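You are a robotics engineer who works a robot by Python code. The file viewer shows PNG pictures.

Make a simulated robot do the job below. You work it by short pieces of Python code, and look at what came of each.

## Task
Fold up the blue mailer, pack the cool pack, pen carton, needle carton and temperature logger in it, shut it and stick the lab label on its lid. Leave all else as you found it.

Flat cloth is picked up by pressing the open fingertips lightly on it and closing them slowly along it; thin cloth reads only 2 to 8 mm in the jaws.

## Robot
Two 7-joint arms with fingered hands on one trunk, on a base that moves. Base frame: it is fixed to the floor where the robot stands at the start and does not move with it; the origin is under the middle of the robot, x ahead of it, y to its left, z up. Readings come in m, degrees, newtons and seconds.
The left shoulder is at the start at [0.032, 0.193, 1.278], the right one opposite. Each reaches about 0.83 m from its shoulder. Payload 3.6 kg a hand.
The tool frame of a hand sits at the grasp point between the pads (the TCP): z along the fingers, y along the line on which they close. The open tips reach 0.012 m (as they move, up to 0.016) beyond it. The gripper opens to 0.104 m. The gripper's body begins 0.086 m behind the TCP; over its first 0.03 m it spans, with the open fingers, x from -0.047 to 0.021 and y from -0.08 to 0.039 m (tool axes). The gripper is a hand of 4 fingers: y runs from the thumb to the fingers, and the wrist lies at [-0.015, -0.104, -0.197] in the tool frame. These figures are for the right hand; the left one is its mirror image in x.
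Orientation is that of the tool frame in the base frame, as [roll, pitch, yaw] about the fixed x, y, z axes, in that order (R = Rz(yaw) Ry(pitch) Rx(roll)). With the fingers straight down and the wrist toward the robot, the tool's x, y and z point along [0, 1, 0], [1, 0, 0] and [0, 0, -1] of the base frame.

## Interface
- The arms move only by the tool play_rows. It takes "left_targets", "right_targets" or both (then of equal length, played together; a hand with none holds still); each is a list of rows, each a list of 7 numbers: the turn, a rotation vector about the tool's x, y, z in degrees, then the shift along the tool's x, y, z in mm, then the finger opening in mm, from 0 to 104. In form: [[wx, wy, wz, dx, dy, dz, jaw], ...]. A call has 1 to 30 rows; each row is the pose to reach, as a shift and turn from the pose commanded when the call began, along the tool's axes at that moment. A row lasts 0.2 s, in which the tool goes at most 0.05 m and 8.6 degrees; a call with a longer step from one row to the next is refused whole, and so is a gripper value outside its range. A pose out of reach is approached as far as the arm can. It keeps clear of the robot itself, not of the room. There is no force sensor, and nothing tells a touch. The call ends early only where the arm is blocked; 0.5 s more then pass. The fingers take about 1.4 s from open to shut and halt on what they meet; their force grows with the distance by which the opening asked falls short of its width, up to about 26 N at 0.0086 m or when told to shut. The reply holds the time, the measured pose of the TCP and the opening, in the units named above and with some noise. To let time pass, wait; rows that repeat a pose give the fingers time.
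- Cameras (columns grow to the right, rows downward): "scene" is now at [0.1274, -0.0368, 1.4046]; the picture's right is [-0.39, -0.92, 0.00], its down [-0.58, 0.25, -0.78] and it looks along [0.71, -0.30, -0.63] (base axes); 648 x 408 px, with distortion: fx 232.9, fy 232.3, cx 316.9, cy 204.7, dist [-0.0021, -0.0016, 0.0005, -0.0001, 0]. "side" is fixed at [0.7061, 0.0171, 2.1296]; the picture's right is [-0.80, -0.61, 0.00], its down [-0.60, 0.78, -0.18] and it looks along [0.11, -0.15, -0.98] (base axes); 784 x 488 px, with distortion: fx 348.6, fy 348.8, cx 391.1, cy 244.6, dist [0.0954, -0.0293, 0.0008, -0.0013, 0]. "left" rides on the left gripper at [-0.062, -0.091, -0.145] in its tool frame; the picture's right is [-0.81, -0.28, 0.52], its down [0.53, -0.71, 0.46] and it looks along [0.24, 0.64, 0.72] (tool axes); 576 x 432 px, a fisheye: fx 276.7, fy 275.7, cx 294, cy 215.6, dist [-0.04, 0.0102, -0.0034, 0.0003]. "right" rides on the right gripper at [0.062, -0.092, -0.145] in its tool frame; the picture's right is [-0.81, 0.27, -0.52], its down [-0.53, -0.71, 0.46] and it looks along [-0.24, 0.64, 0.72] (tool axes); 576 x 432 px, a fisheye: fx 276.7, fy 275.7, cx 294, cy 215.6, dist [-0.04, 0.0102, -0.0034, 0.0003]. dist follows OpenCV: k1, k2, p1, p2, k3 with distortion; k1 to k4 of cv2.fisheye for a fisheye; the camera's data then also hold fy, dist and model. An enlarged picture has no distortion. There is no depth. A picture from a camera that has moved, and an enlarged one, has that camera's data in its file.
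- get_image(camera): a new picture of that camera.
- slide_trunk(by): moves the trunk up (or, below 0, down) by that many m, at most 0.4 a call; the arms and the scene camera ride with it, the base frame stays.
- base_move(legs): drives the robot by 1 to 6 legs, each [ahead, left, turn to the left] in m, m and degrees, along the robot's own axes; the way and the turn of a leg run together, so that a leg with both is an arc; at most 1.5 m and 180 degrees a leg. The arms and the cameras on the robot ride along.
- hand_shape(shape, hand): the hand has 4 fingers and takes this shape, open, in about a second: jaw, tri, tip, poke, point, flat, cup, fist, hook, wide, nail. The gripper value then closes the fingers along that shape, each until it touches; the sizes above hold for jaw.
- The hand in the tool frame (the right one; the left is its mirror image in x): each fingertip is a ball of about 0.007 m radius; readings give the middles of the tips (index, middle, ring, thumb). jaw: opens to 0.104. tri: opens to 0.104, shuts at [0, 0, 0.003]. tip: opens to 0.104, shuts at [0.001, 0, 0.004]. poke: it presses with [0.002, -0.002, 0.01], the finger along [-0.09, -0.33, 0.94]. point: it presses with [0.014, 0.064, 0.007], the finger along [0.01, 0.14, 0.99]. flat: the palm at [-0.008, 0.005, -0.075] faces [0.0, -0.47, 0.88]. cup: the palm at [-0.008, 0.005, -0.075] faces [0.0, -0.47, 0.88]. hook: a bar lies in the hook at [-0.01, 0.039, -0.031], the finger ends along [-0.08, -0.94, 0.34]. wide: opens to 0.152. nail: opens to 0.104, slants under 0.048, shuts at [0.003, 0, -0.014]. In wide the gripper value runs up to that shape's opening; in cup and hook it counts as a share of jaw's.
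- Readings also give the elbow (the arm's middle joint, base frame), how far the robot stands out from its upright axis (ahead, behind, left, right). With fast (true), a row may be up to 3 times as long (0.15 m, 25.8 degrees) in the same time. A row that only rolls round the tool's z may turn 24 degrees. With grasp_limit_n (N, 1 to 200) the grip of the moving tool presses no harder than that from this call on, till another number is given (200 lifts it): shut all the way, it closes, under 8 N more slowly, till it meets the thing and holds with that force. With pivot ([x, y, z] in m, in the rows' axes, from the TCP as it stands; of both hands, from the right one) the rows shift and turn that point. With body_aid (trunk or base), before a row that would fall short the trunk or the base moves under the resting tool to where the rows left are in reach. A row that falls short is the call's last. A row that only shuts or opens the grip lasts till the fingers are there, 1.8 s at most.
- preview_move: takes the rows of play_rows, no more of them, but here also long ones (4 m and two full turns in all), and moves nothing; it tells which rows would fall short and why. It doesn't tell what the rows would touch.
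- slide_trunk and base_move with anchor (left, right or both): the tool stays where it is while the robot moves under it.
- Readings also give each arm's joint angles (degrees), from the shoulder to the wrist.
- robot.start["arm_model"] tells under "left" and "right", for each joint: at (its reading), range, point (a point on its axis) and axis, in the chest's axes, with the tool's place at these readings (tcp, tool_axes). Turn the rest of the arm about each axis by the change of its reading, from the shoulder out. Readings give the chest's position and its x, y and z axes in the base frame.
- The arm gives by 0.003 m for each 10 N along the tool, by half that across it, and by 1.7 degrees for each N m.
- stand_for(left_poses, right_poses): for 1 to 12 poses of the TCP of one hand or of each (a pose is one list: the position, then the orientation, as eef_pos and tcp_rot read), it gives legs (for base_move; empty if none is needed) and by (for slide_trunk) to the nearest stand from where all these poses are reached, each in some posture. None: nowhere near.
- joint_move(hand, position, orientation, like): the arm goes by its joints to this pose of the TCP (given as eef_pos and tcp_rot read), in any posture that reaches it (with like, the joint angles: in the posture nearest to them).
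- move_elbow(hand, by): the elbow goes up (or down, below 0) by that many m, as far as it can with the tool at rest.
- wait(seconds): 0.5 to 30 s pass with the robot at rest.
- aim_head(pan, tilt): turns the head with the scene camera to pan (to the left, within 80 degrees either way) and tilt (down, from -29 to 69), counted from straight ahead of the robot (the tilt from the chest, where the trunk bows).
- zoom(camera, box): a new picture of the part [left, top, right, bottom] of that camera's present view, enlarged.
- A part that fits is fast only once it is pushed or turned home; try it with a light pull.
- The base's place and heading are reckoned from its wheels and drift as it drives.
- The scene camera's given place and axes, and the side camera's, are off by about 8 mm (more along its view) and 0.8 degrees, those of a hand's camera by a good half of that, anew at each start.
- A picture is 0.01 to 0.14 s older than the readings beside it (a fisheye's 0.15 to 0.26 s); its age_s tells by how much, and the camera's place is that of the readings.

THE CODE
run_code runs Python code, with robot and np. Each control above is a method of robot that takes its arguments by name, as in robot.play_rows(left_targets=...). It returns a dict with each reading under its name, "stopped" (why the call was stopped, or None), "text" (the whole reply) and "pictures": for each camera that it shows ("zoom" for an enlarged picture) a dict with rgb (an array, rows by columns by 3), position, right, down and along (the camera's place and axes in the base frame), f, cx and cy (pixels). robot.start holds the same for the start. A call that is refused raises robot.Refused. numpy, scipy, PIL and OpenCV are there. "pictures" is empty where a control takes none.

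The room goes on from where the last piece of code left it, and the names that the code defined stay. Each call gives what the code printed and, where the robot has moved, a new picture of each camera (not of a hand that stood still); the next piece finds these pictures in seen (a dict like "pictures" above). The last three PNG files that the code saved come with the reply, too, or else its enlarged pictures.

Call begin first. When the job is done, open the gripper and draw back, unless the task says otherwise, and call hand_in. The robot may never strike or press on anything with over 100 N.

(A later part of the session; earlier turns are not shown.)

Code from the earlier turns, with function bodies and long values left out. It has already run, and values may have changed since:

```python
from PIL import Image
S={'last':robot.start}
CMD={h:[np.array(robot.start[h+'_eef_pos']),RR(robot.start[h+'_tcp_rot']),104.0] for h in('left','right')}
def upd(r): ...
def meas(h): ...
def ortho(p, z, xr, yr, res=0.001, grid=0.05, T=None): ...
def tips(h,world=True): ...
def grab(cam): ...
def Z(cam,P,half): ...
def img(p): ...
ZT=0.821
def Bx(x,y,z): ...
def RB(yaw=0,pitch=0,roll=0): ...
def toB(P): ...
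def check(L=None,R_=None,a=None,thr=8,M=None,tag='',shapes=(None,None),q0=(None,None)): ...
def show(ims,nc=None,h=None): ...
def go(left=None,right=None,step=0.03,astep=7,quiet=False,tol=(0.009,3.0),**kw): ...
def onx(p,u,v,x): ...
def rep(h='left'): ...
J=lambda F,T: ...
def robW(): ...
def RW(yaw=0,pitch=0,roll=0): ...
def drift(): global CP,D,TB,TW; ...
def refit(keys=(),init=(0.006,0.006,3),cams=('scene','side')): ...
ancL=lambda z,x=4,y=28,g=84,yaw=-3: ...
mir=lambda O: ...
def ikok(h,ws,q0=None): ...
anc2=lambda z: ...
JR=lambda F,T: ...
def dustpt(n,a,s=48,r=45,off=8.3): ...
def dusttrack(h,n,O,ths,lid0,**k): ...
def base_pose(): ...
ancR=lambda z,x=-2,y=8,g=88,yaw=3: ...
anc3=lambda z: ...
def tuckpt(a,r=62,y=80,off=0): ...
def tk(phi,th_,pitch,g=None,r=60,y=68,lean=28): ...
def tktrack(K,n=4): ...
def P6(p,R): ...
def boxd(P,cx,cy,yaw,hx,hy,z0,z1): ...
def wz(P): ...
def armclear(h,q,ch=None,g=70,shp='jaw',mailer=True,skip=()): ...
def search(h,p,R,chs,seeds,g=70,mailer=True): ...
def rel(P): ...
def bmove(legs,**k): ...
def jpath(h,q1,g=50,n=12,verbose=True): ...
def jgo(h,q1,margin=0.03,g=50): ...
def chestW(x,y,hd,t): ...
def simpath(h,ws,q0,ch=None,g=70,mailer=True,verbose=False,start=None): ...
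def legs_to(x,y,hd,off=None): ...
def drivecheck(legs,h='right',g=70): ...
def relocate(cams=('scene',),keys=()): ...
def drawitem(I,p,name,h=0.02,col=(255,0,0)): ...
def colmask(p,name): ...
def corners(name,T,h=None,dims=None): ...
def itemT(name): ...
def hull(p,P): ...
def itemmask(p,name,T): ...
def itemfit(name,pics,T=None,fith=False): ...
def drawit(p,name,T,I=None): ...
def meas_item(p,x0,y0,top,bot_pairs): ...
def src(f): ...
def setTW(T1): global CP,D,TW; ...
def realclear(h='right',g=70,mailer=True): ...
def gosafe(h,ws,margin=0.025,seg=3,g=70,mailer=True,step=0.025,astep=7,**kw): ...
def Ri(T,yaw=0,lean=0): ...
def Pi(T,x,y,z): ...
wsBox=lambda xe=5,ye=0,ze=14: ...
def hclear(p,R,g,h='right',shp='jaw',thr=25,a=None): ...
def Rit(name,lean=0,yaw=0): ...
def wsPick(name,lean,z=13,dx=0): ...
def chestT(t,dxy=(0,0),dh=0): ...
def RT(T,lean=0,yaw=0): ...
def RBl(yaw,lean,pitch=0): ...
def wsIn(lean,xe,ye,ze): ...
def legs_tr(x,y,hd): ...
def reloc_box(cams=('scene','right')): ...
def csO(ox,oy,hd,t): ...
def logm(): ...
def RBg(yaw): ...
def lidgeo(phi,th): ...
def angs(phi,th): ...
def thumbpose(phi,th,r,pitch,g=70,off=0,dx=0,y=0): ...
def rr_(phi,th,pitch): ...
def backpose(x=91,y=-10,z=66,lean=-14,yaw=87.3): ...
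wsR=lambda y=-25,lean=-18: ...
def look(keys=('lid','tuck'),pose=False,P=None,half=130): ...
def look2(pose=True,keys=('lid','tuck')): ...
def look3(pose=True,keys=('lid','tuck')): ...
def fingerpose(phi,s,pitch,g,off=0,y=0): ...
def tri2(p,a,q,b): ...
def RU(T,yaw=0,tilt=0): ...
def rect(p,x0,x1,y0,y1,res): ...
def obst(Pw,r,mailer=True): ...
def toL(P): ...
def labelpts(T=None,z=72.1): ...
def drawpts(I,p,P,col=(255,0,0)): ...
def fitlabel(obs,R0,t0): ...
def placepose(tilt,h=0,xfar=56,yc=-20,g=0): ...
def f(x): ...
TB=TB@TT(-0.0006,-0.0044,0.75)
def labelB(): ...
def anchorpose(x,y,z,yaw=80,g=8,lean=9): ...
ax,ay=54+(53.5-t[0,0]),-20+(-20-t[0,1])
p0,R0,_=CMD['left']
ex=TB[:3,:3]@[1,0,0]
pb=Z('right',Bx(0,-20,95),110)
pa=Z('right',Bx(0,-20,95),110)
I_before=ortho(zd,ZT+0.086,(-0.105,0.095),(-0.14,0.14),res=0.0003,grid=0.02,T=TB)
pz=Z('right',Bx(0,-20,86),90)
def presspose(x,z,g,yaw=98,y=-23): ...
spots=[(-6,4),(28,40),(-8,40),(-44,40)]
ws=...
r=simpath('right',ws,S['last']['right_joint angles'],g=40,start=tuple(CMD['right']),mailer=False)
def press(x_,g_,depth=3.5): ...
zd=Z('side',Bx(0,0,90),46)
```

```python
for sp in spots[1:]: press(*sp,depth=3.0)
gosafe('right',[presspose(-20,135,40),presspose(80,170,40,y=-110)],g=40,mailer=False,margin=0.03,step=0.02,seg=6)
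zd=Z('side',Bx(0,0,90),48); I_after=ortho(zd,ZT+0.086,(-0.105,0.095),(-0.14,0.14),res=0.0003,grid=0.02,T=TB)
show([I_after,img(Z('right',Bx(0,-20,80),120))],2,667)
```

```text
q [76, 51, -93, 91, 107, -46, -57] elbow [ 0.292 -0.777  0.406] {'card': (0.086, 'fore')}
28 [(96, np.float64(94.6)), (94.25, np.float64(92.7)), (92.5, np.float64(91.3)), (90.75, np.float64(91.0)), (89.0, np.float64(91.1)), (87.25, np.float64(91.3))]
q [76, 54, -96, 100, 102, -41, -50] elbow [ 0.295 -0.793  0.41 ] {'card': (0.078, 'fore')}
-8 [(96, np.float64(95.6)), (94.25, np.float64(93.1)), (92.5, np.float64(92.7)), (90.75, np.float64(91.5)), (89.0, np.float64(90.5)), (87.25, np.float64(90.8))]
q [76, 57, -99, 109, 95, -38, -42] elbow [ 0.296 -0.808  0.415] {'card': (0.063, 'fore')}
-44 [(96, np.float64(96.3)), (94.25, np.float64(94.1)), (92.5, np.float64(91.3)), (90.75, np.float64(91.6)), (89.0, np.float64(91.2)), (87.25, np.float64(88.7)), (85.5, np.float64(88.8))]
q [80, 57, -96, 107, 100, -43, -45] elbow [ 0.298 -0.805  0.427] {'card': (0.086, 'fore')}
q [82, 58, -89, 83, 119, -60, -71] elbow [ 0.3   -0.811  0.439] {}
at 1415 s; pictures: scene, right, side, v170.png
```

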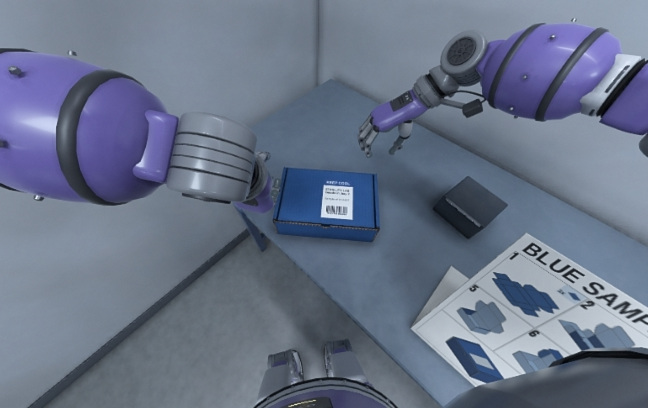

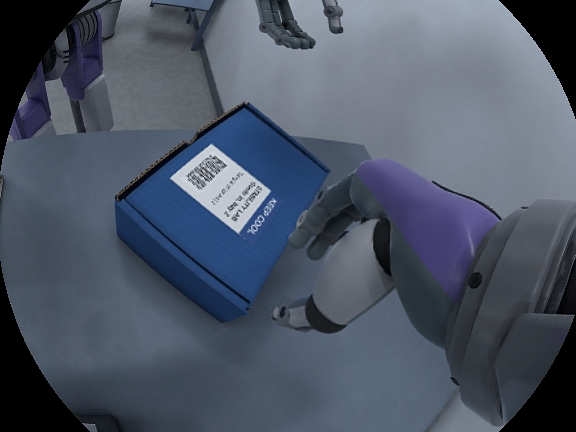

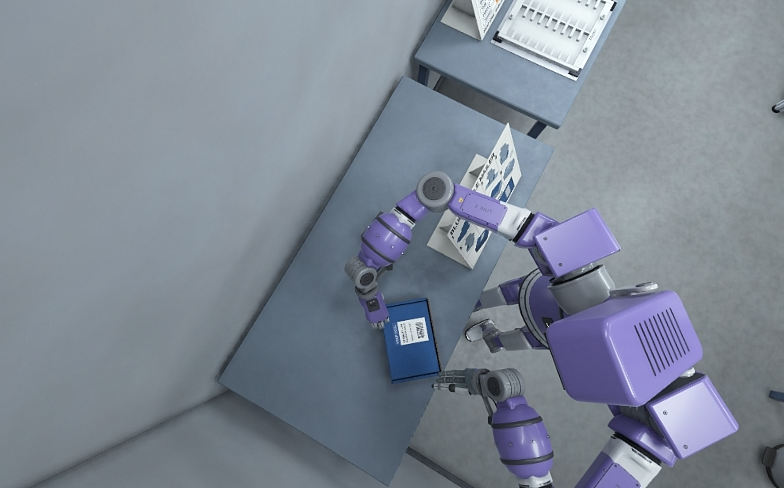

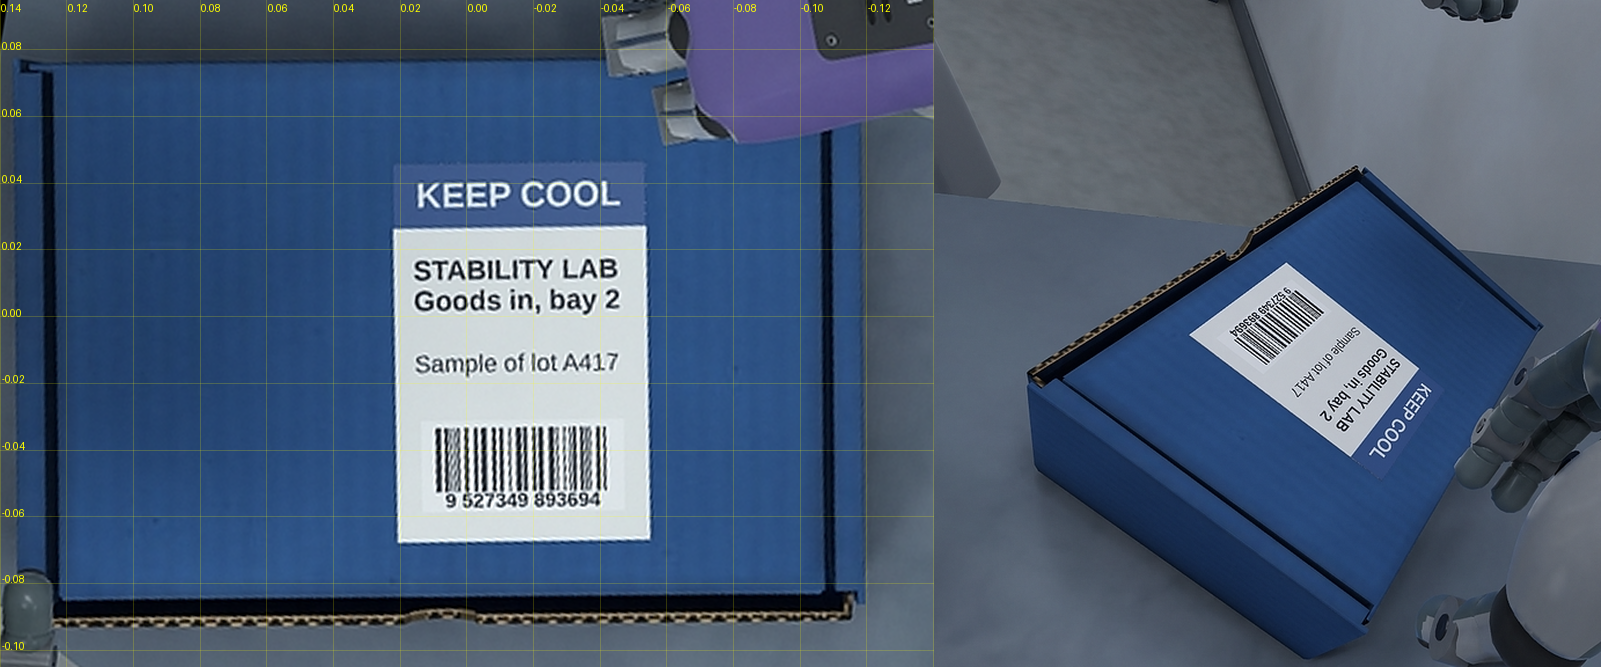

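```python
gosafe('right',[presspose(10,130,4,y=-40),presspose(-6,104,4,y=-10)],g=10,mailer=False,margin=0.03,step=0.02,seg=6); go(right=[(None,None,4)],quiet=True)
go(right=[presspose(-6,90.5,4,y=-10)],step=0.003); print(toB(tips('right')).round(1).tolist())
go(right=[presspose(14,90.8,4,y=-10)],step=0.003); print(toB(tips('right')).round(1).tolist())
go(right=[presspose(14,106,4,y=-10)],step=0.005,quiet=True)
gosafe('right',[presspose(30,135,30,y=-40),presspose(110,180,40,y=-140)],g=40,mailer=False,margin=0.03,step=0.02,seg=6)
zd=Z('side',Bx(10,0,90),52); I2=ortho(zd,ZT+0.086,(-0.105,0.115),(-0.14,0.15),res=0.0003,grid=0.02,T=TB); show([I2])
```

```text
q [79, 56, -95, 99, 107, -45, -54] elbow [ 0.298 -0.802  0.425] {}
q [77, 52, -97, 99, 102, -41, -49] elbow [ 0.294 -0.782  0.41 ] {'card': (0.081, 'fore')}
right err [ 1.  -0.6 -0.3] 0.1 deg gap 0.0038 q [76, 51, -96, 98, 102, -40, -50]
[[-12.4, -1.6, 90.6], [4.8, 0.1, 89.5], [21.1, 4.0, 94.4], [-3.5, -18.9, 90.9]]
right err [0.4 0.  1.2] 0.2 deg gap 0.0046 q [75, 49, -94, 93, 105, -42, -54]
[[7.0, -1.0, 92.4], [24.2, 0.7, 91.3], [40.5, 4.7, 96.2], [14.6, -17.4, 93.5]]
q [79, 54, -93, 94, 110, -48, -57] elbow [ 0.297 -0.792  0.424] {}
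q [82, 57, -86, 73, 121, -67, -78] elbow [ 0.3   -0.8    0.439] {}
at 1426 s; pictures: scene, right, side, v171.png
```

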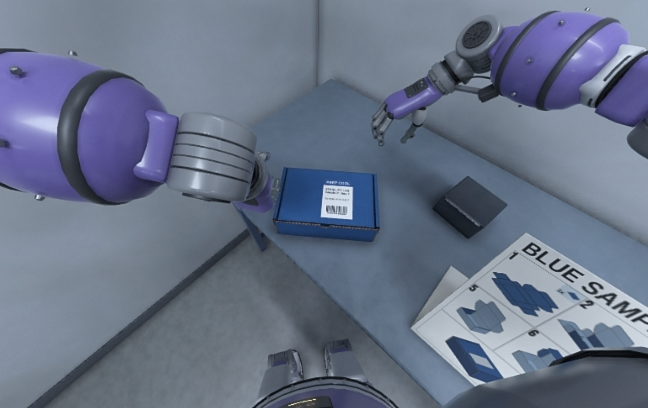

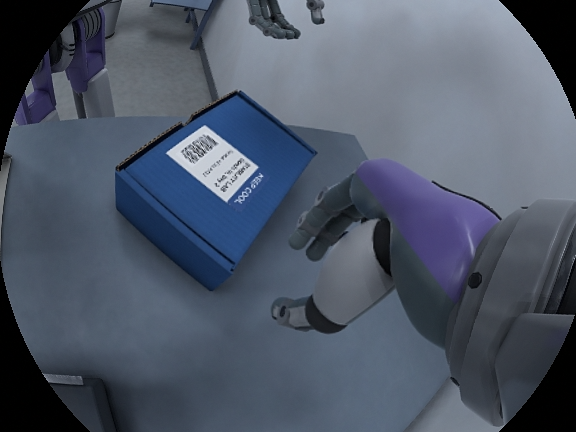

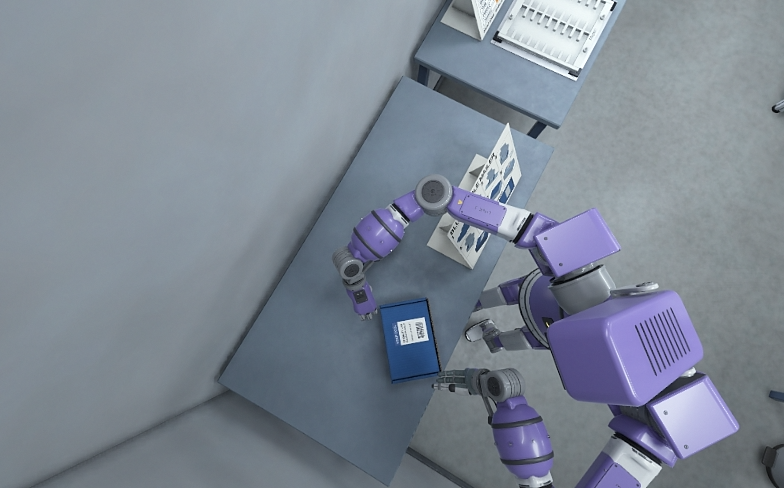

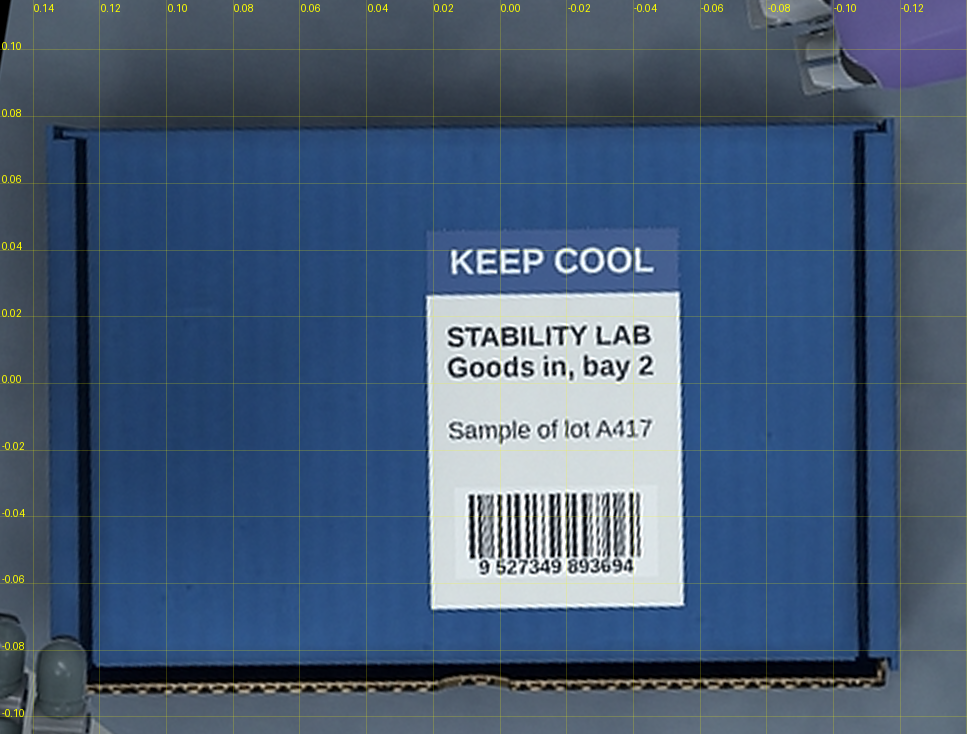

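```python
gosafe('right',[presspose(10,130,4,y=-40),presspose(-6,104,4,y=-10)],g=10,mailer=False,margin=0.03,step=0.02,seg=6); go(right=[(None,None,4)],quiet=True)
go(right=[presspose(-6,88,4,y=-10)],step=0.003); print(toB(tips('right')).round(1).tolist())
go(right=[presspose(14,88,4,y=-10)],step=0.003); print(toB(tips('right')).round(1).tolist())
go(right=[presspose(14,106,4,y=-10)],step=0.005,quiet=True)
gosafe('right',[presspose(30,135,30,y=-40),presspose(125,180,40,y=-150)],g=40,mailer=False,margin=0.03,step=0.02,seg=6)
zd=Z('side',Bx(10,0,90),52); I2=ortho(zd,ZT+0.086,(-0.105,0.115),(-0.14,0.15),res=0.0003,grid=0.02,T=TB); show([I2])
```

```text
q [79, 56, -95, 100, 107, -45, -54] elbow [ 0.298 -0.803  0.425] {}
q [77, 52, -96, 99, 102, -41, -49] elbow [ 0.294 -0.782  0.409] {'card': (0.081, 'fore')}
right err [1.2 0.4 2.7] 0.1 deg gap 0.0037 q [75, 51, -96, 98, 102, -40, -50]
[[-12.0, -1.3, 90.0], [4.9, 0.9, 90.2], [20.9, 3.9, 94.5], [-4.7, -19.5, 91.7]]
right err [-1.8  2.7  2.2] 0.1 deg gap 0.0037 q [75, 49, -94, 93, 105, -42, -54]
[[4.9, 1.0, 89.5], [22.2, 3.1, 89.8], [37.8, 6.2, 94.0], [12.8, -15.4, 91.4]]
q [79, 55, -92, 94, 109, -48, -57] elbow [ 0.297 -0.793  0.423] {}
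q [81, 54, -85, 67, 122, -70, -81] elbow [ 0.299 -0.79   0.436] {}
at 1439 s; pictures: scene, right, side, v172.png
```

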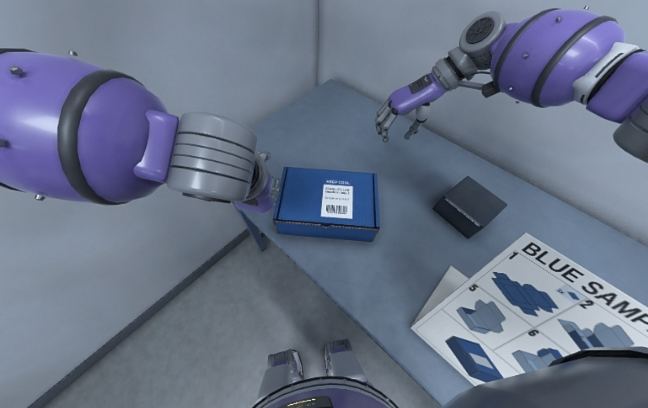

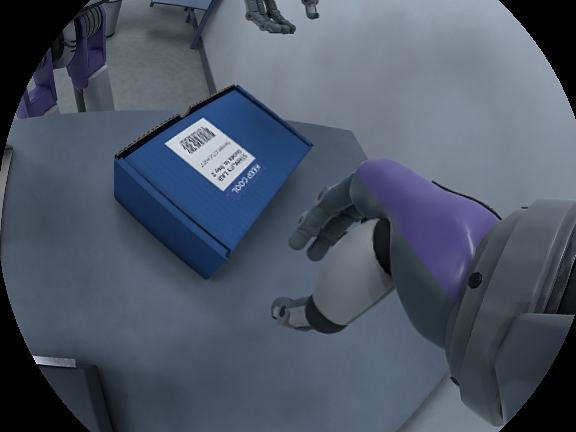

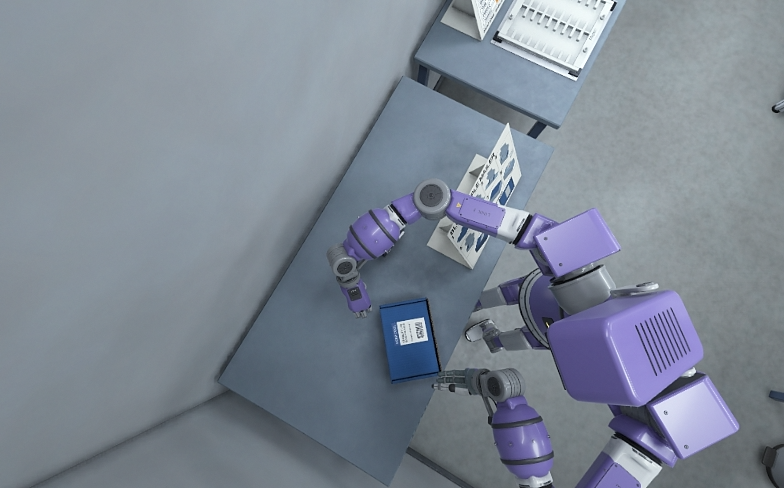

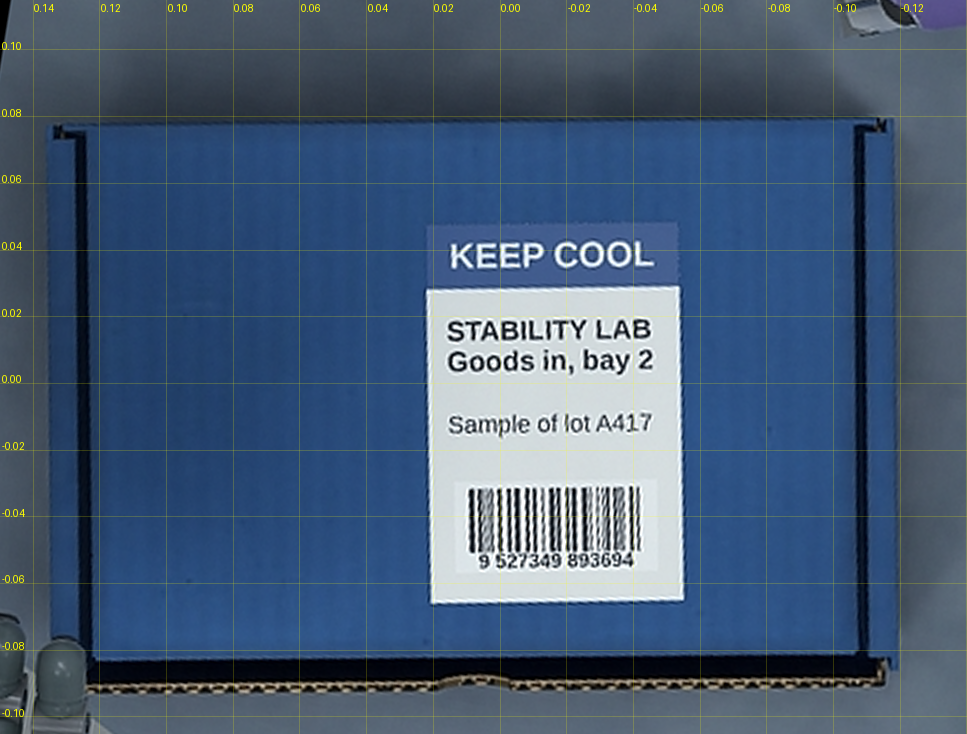

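```python
gosafe('right',[presspose(30,130,4,y=-40),presspose(10,104,4,y=-15)],g=10,mailer=False,margin=0.03,step=0.02,seg=6); go(right=[(None,None,4)],quiet=True)
go(right=[presspose(10,88.5,4,y=-15)],step=0.003); print(toB(tips('right')).round(1).tolist())
go(right=[presspose(1,88.3,4,y=-15)],step=0.003); print(toB(tips('right')).round(1).tolist())
go(right=[presspose(1,106,4,y=-15)],step=0.005,quiet=True)
gosafe('right',[presspose(30,135,30,y=-40),presspose(125,180,60,y=-150)],g=60,mailer=False,margin=0.03,step=0.02,seg=6)
zd=Z('side',Bx(10,0,90),52); I2=ortho(zd,ZT+0.086,(-0.105,0.115),(-0.14,0.15),res=0.0003,grid=0.02,T=TB); show([I2,img(Z('right',Bx(0,-20,60),100))],2,733)
```

```text
q [79, 54, -93, 94, 109, -48, -58] elbow [ 0.297 -0.792  0.423] {}
q [76, 51, -95, 96, 104, -43, -53] elbow [ 0.293 -0.779  0.409] {'card': (0.084, 'fore')}
right err [0.9 0.  2.8] 0.3 deg gap 0.0042 q [75, 51, -95, 94, 104, -42, -54]
[[3.2, -7.7, 90.6], [20.7, -5.3, 90.4], [36.8, -1.5, 94.2], [11.7, -24.0, 91.4]]
right err [2.9 0.7 2.6] 0.6 deg gap 0.0031 q [76, 51, -97, 96, 104, -40, -53]
[[-3.7, -7.1, 90.1], [14.2, -3.0, 90.2], [29.9, -0.8, 93.9], [8.4, -24.2, 91.8]]
q [79, 54, -92, 94, 109, -48, -57] elbow [ 0.297 -0.792  0.422] {}
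q [82, 55, -85, 67, 122, -70, -81] elbow [ 0.299 -0.79   0.436] {}
at 1450 s; pictures: scene, right, side, v173.png
```

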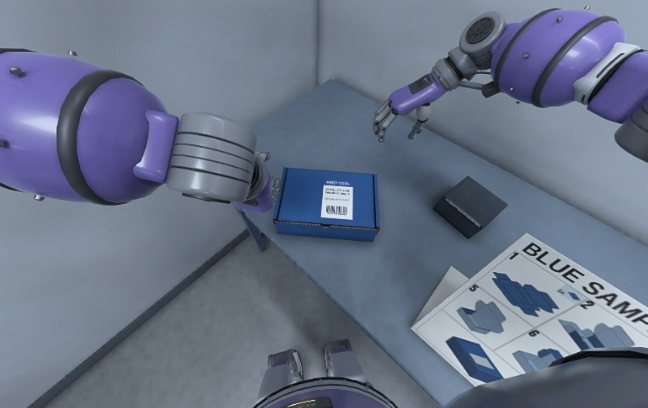

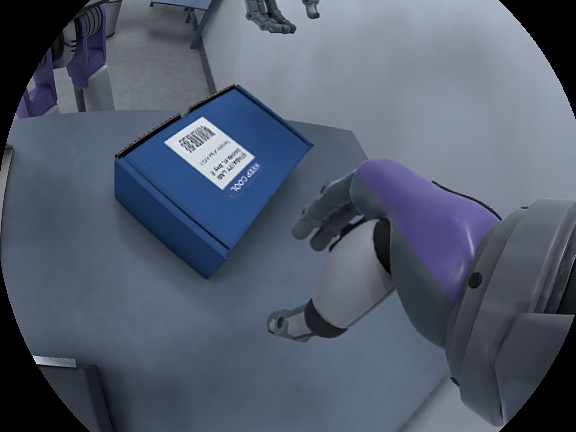

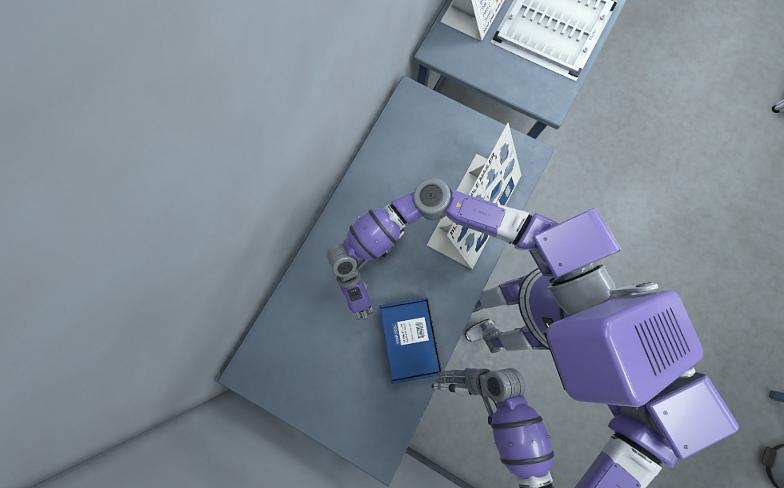

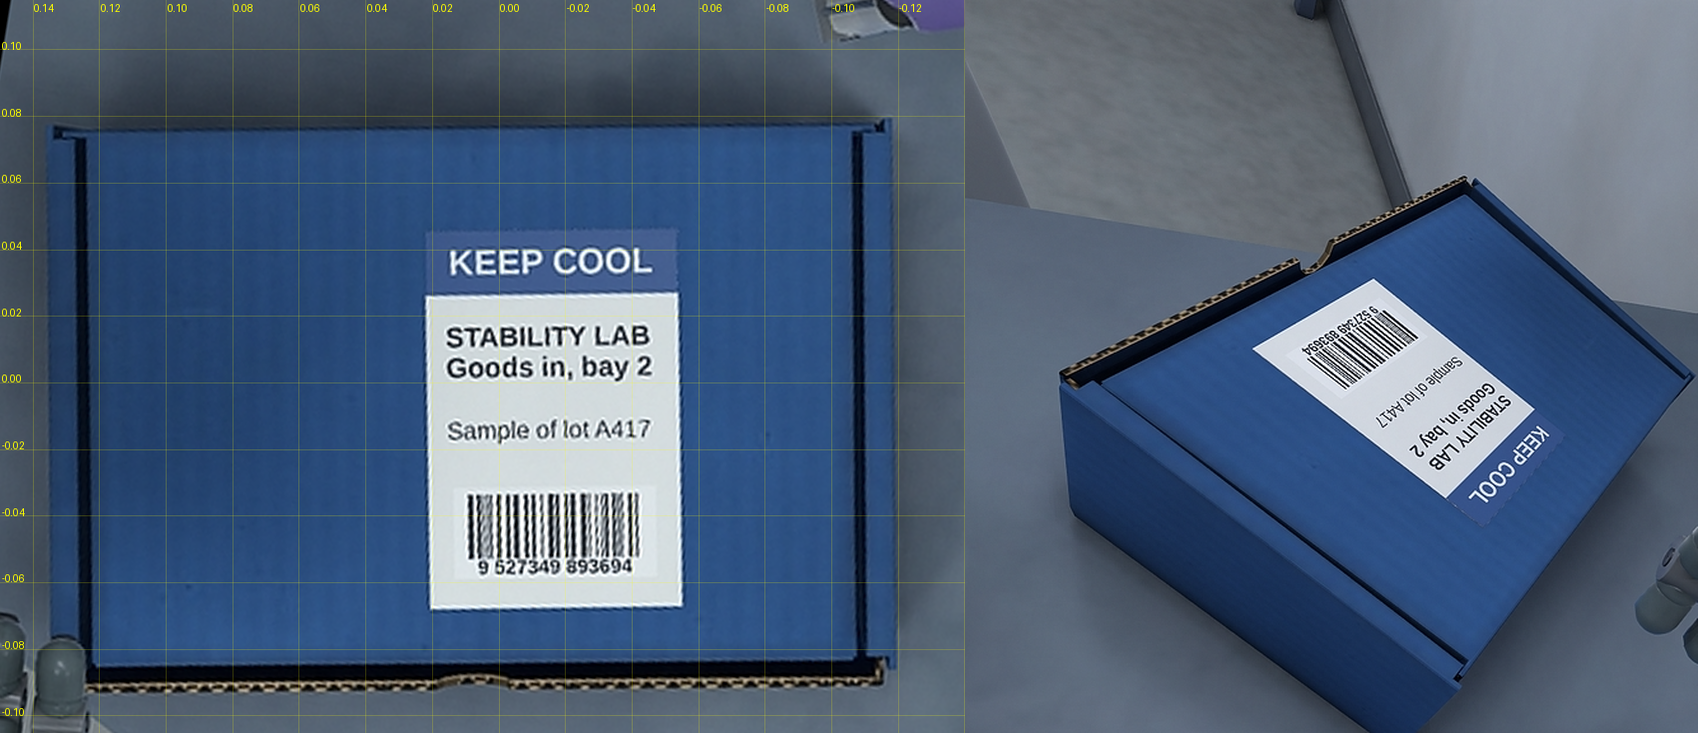

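```python
p,R,_=CMD['right']; gosafe('right',[(p+[0,0,0.20],R,104)],g=104,margin=0.04,step=0.03,seg=8)
p,R,_=CMD['left']; w=(p+TB[:3,:3]@[0.0,0.03,0]+[0,0,0.06],R,104); assert ikok('left',[w]); gosafe('left',[w],g=104,margin=0.04,step=0.03,seg=8)
legs=legs_tr(-0.40,-0.75,52)[:1]; print(legs)
assert drivecheck(legs,'right',104)>0.06 and drivecheck(legs,'left',104)>0.06
bmove(legs); upd(robot.aim_head(pan=-25,tilt=42)); upd(robot.wait(seconds=15))
print(S['last']['left_finger_gap'],S['last']['right_finger_gap'],wz(meas('left')[0][None]),wz(meas('right')[0][None]))
now=grab('side'); st0=robot.start['pictures']['side']
show([Image.fromarray(st0['rgb']).crop((200,0,660,488)),Image.fromarray(now['rgb']).crop((200,0,660,488))],2,900)
show([img(Z('scene',Bx(0,0,50),42))],1,700)
```

```text
q [103, 55, -81, 69, 122, -89, -66] elbow [ 0.303 -0.789  0.512] {}
q [106, 38, -102, 137, 60, -80, -100] elbow [-0.29  -0.258  0.522] {}
[[np.float64(-0.1753178716743574), np.float64(0.1498345780195938), 0]]
drive worst (0.171, 'card', 'upper', [np.float64(-0.1753178716743574), np.float64(0.1498345780195938), 0], np.float64(0.09))
drive worst (0.147, 'mailer', 'ringtip', [np.float64(-0.1753178716743574), np.float64(0.1498345780195938), 0], np.float64(0.0))
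stopped None (array([-0.397, -0.747,  1.313]), np.float64(52.6))
0.098 0.0988 [[-0.1913 -0.3914  0.2994]] [[ 0.1346 -0.5284  0.3818]]
at 1473 s; pictures: scene, right, left, side, v174.png, v175.png
```

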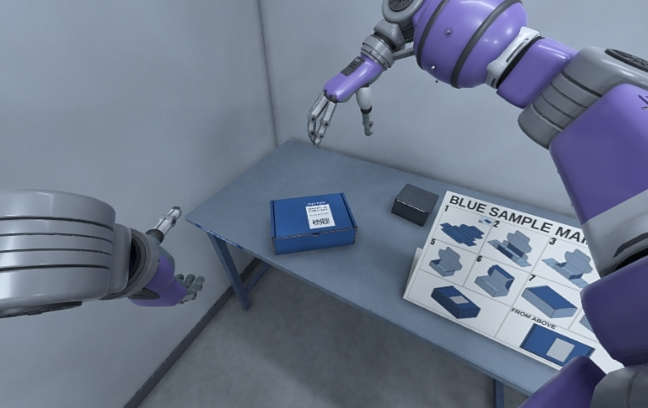

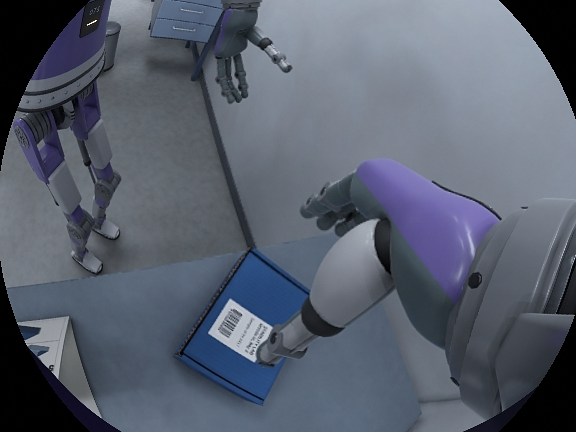

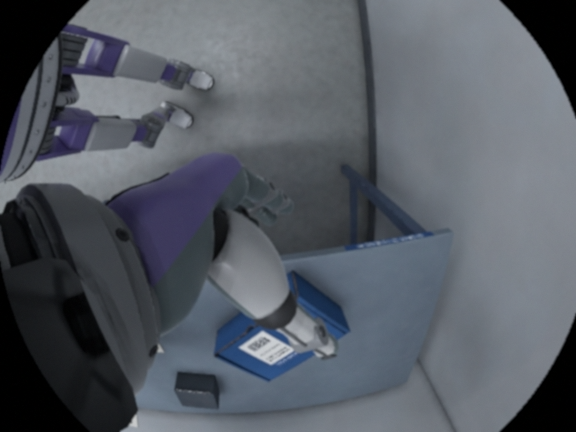

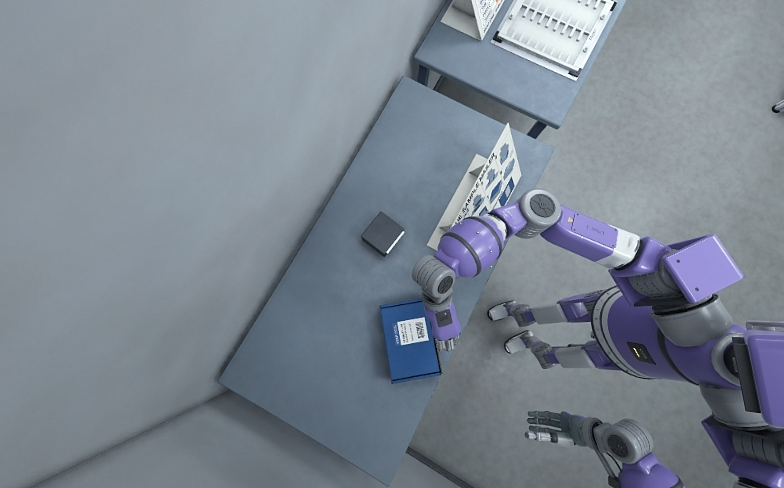

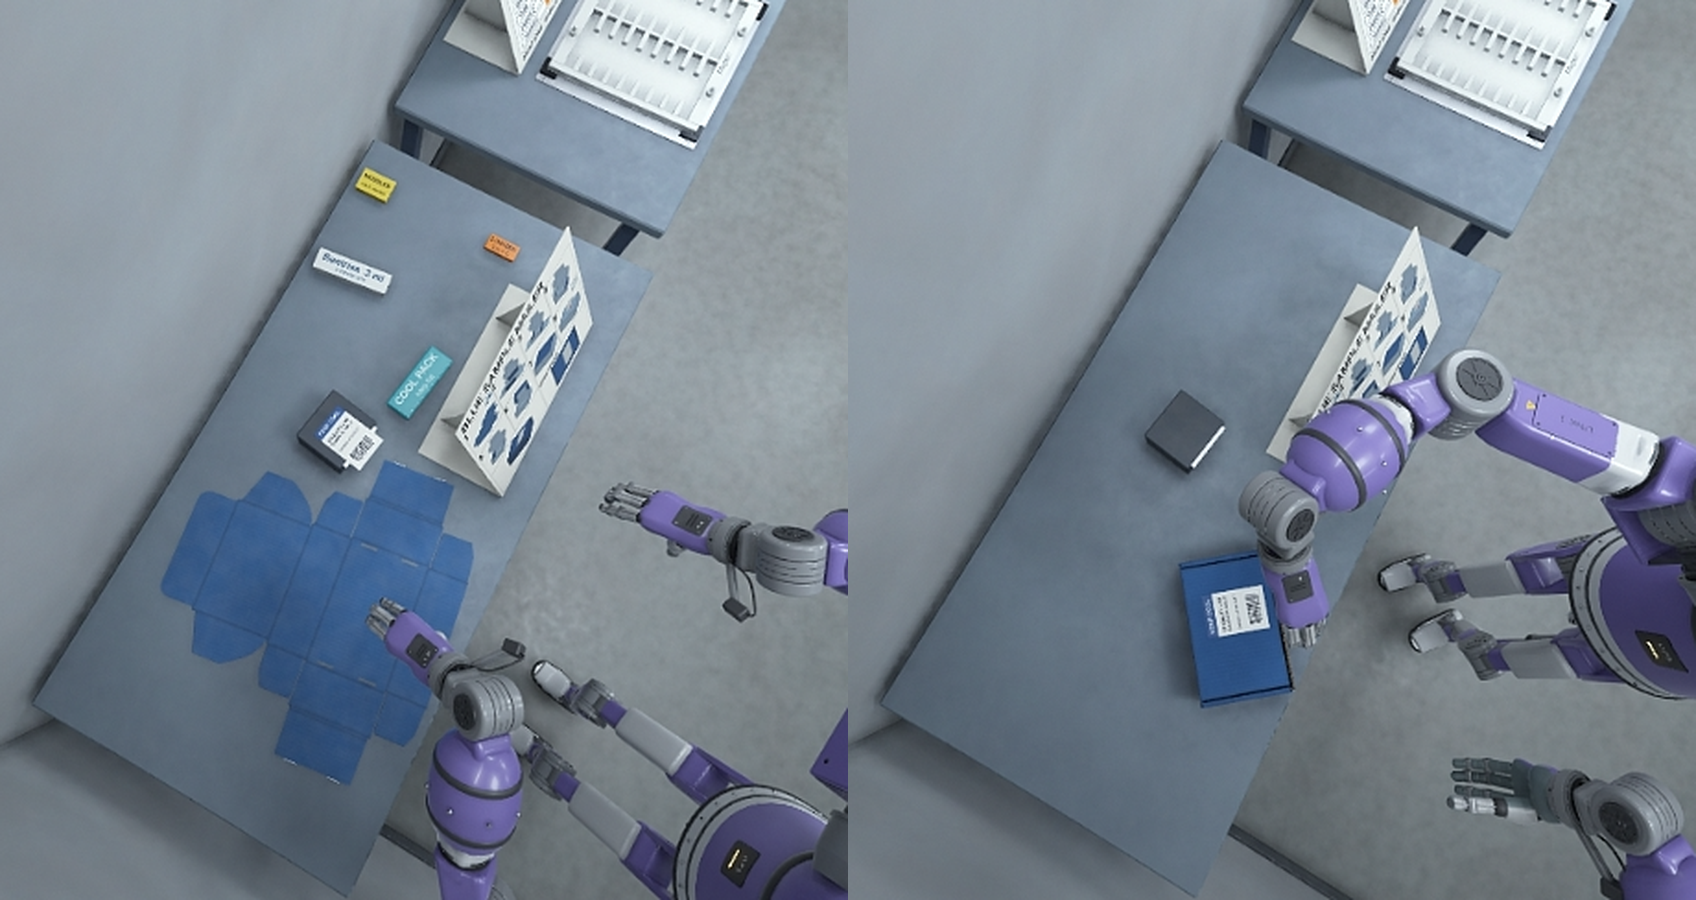

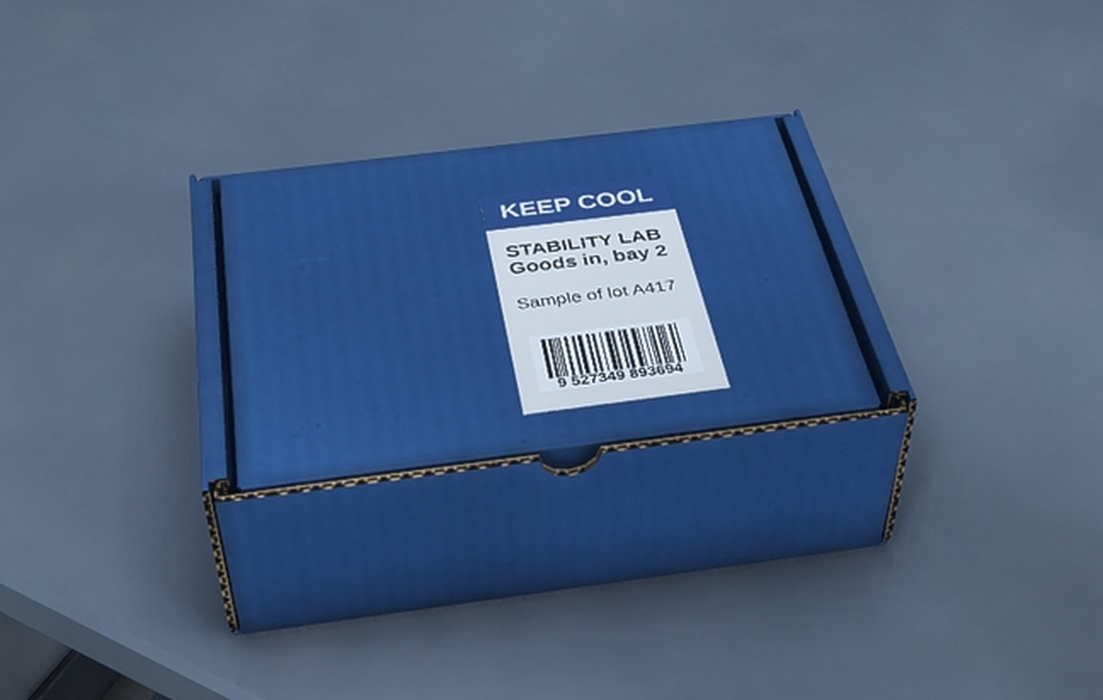

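Request:
hand_in()

```text
Handed in.
```

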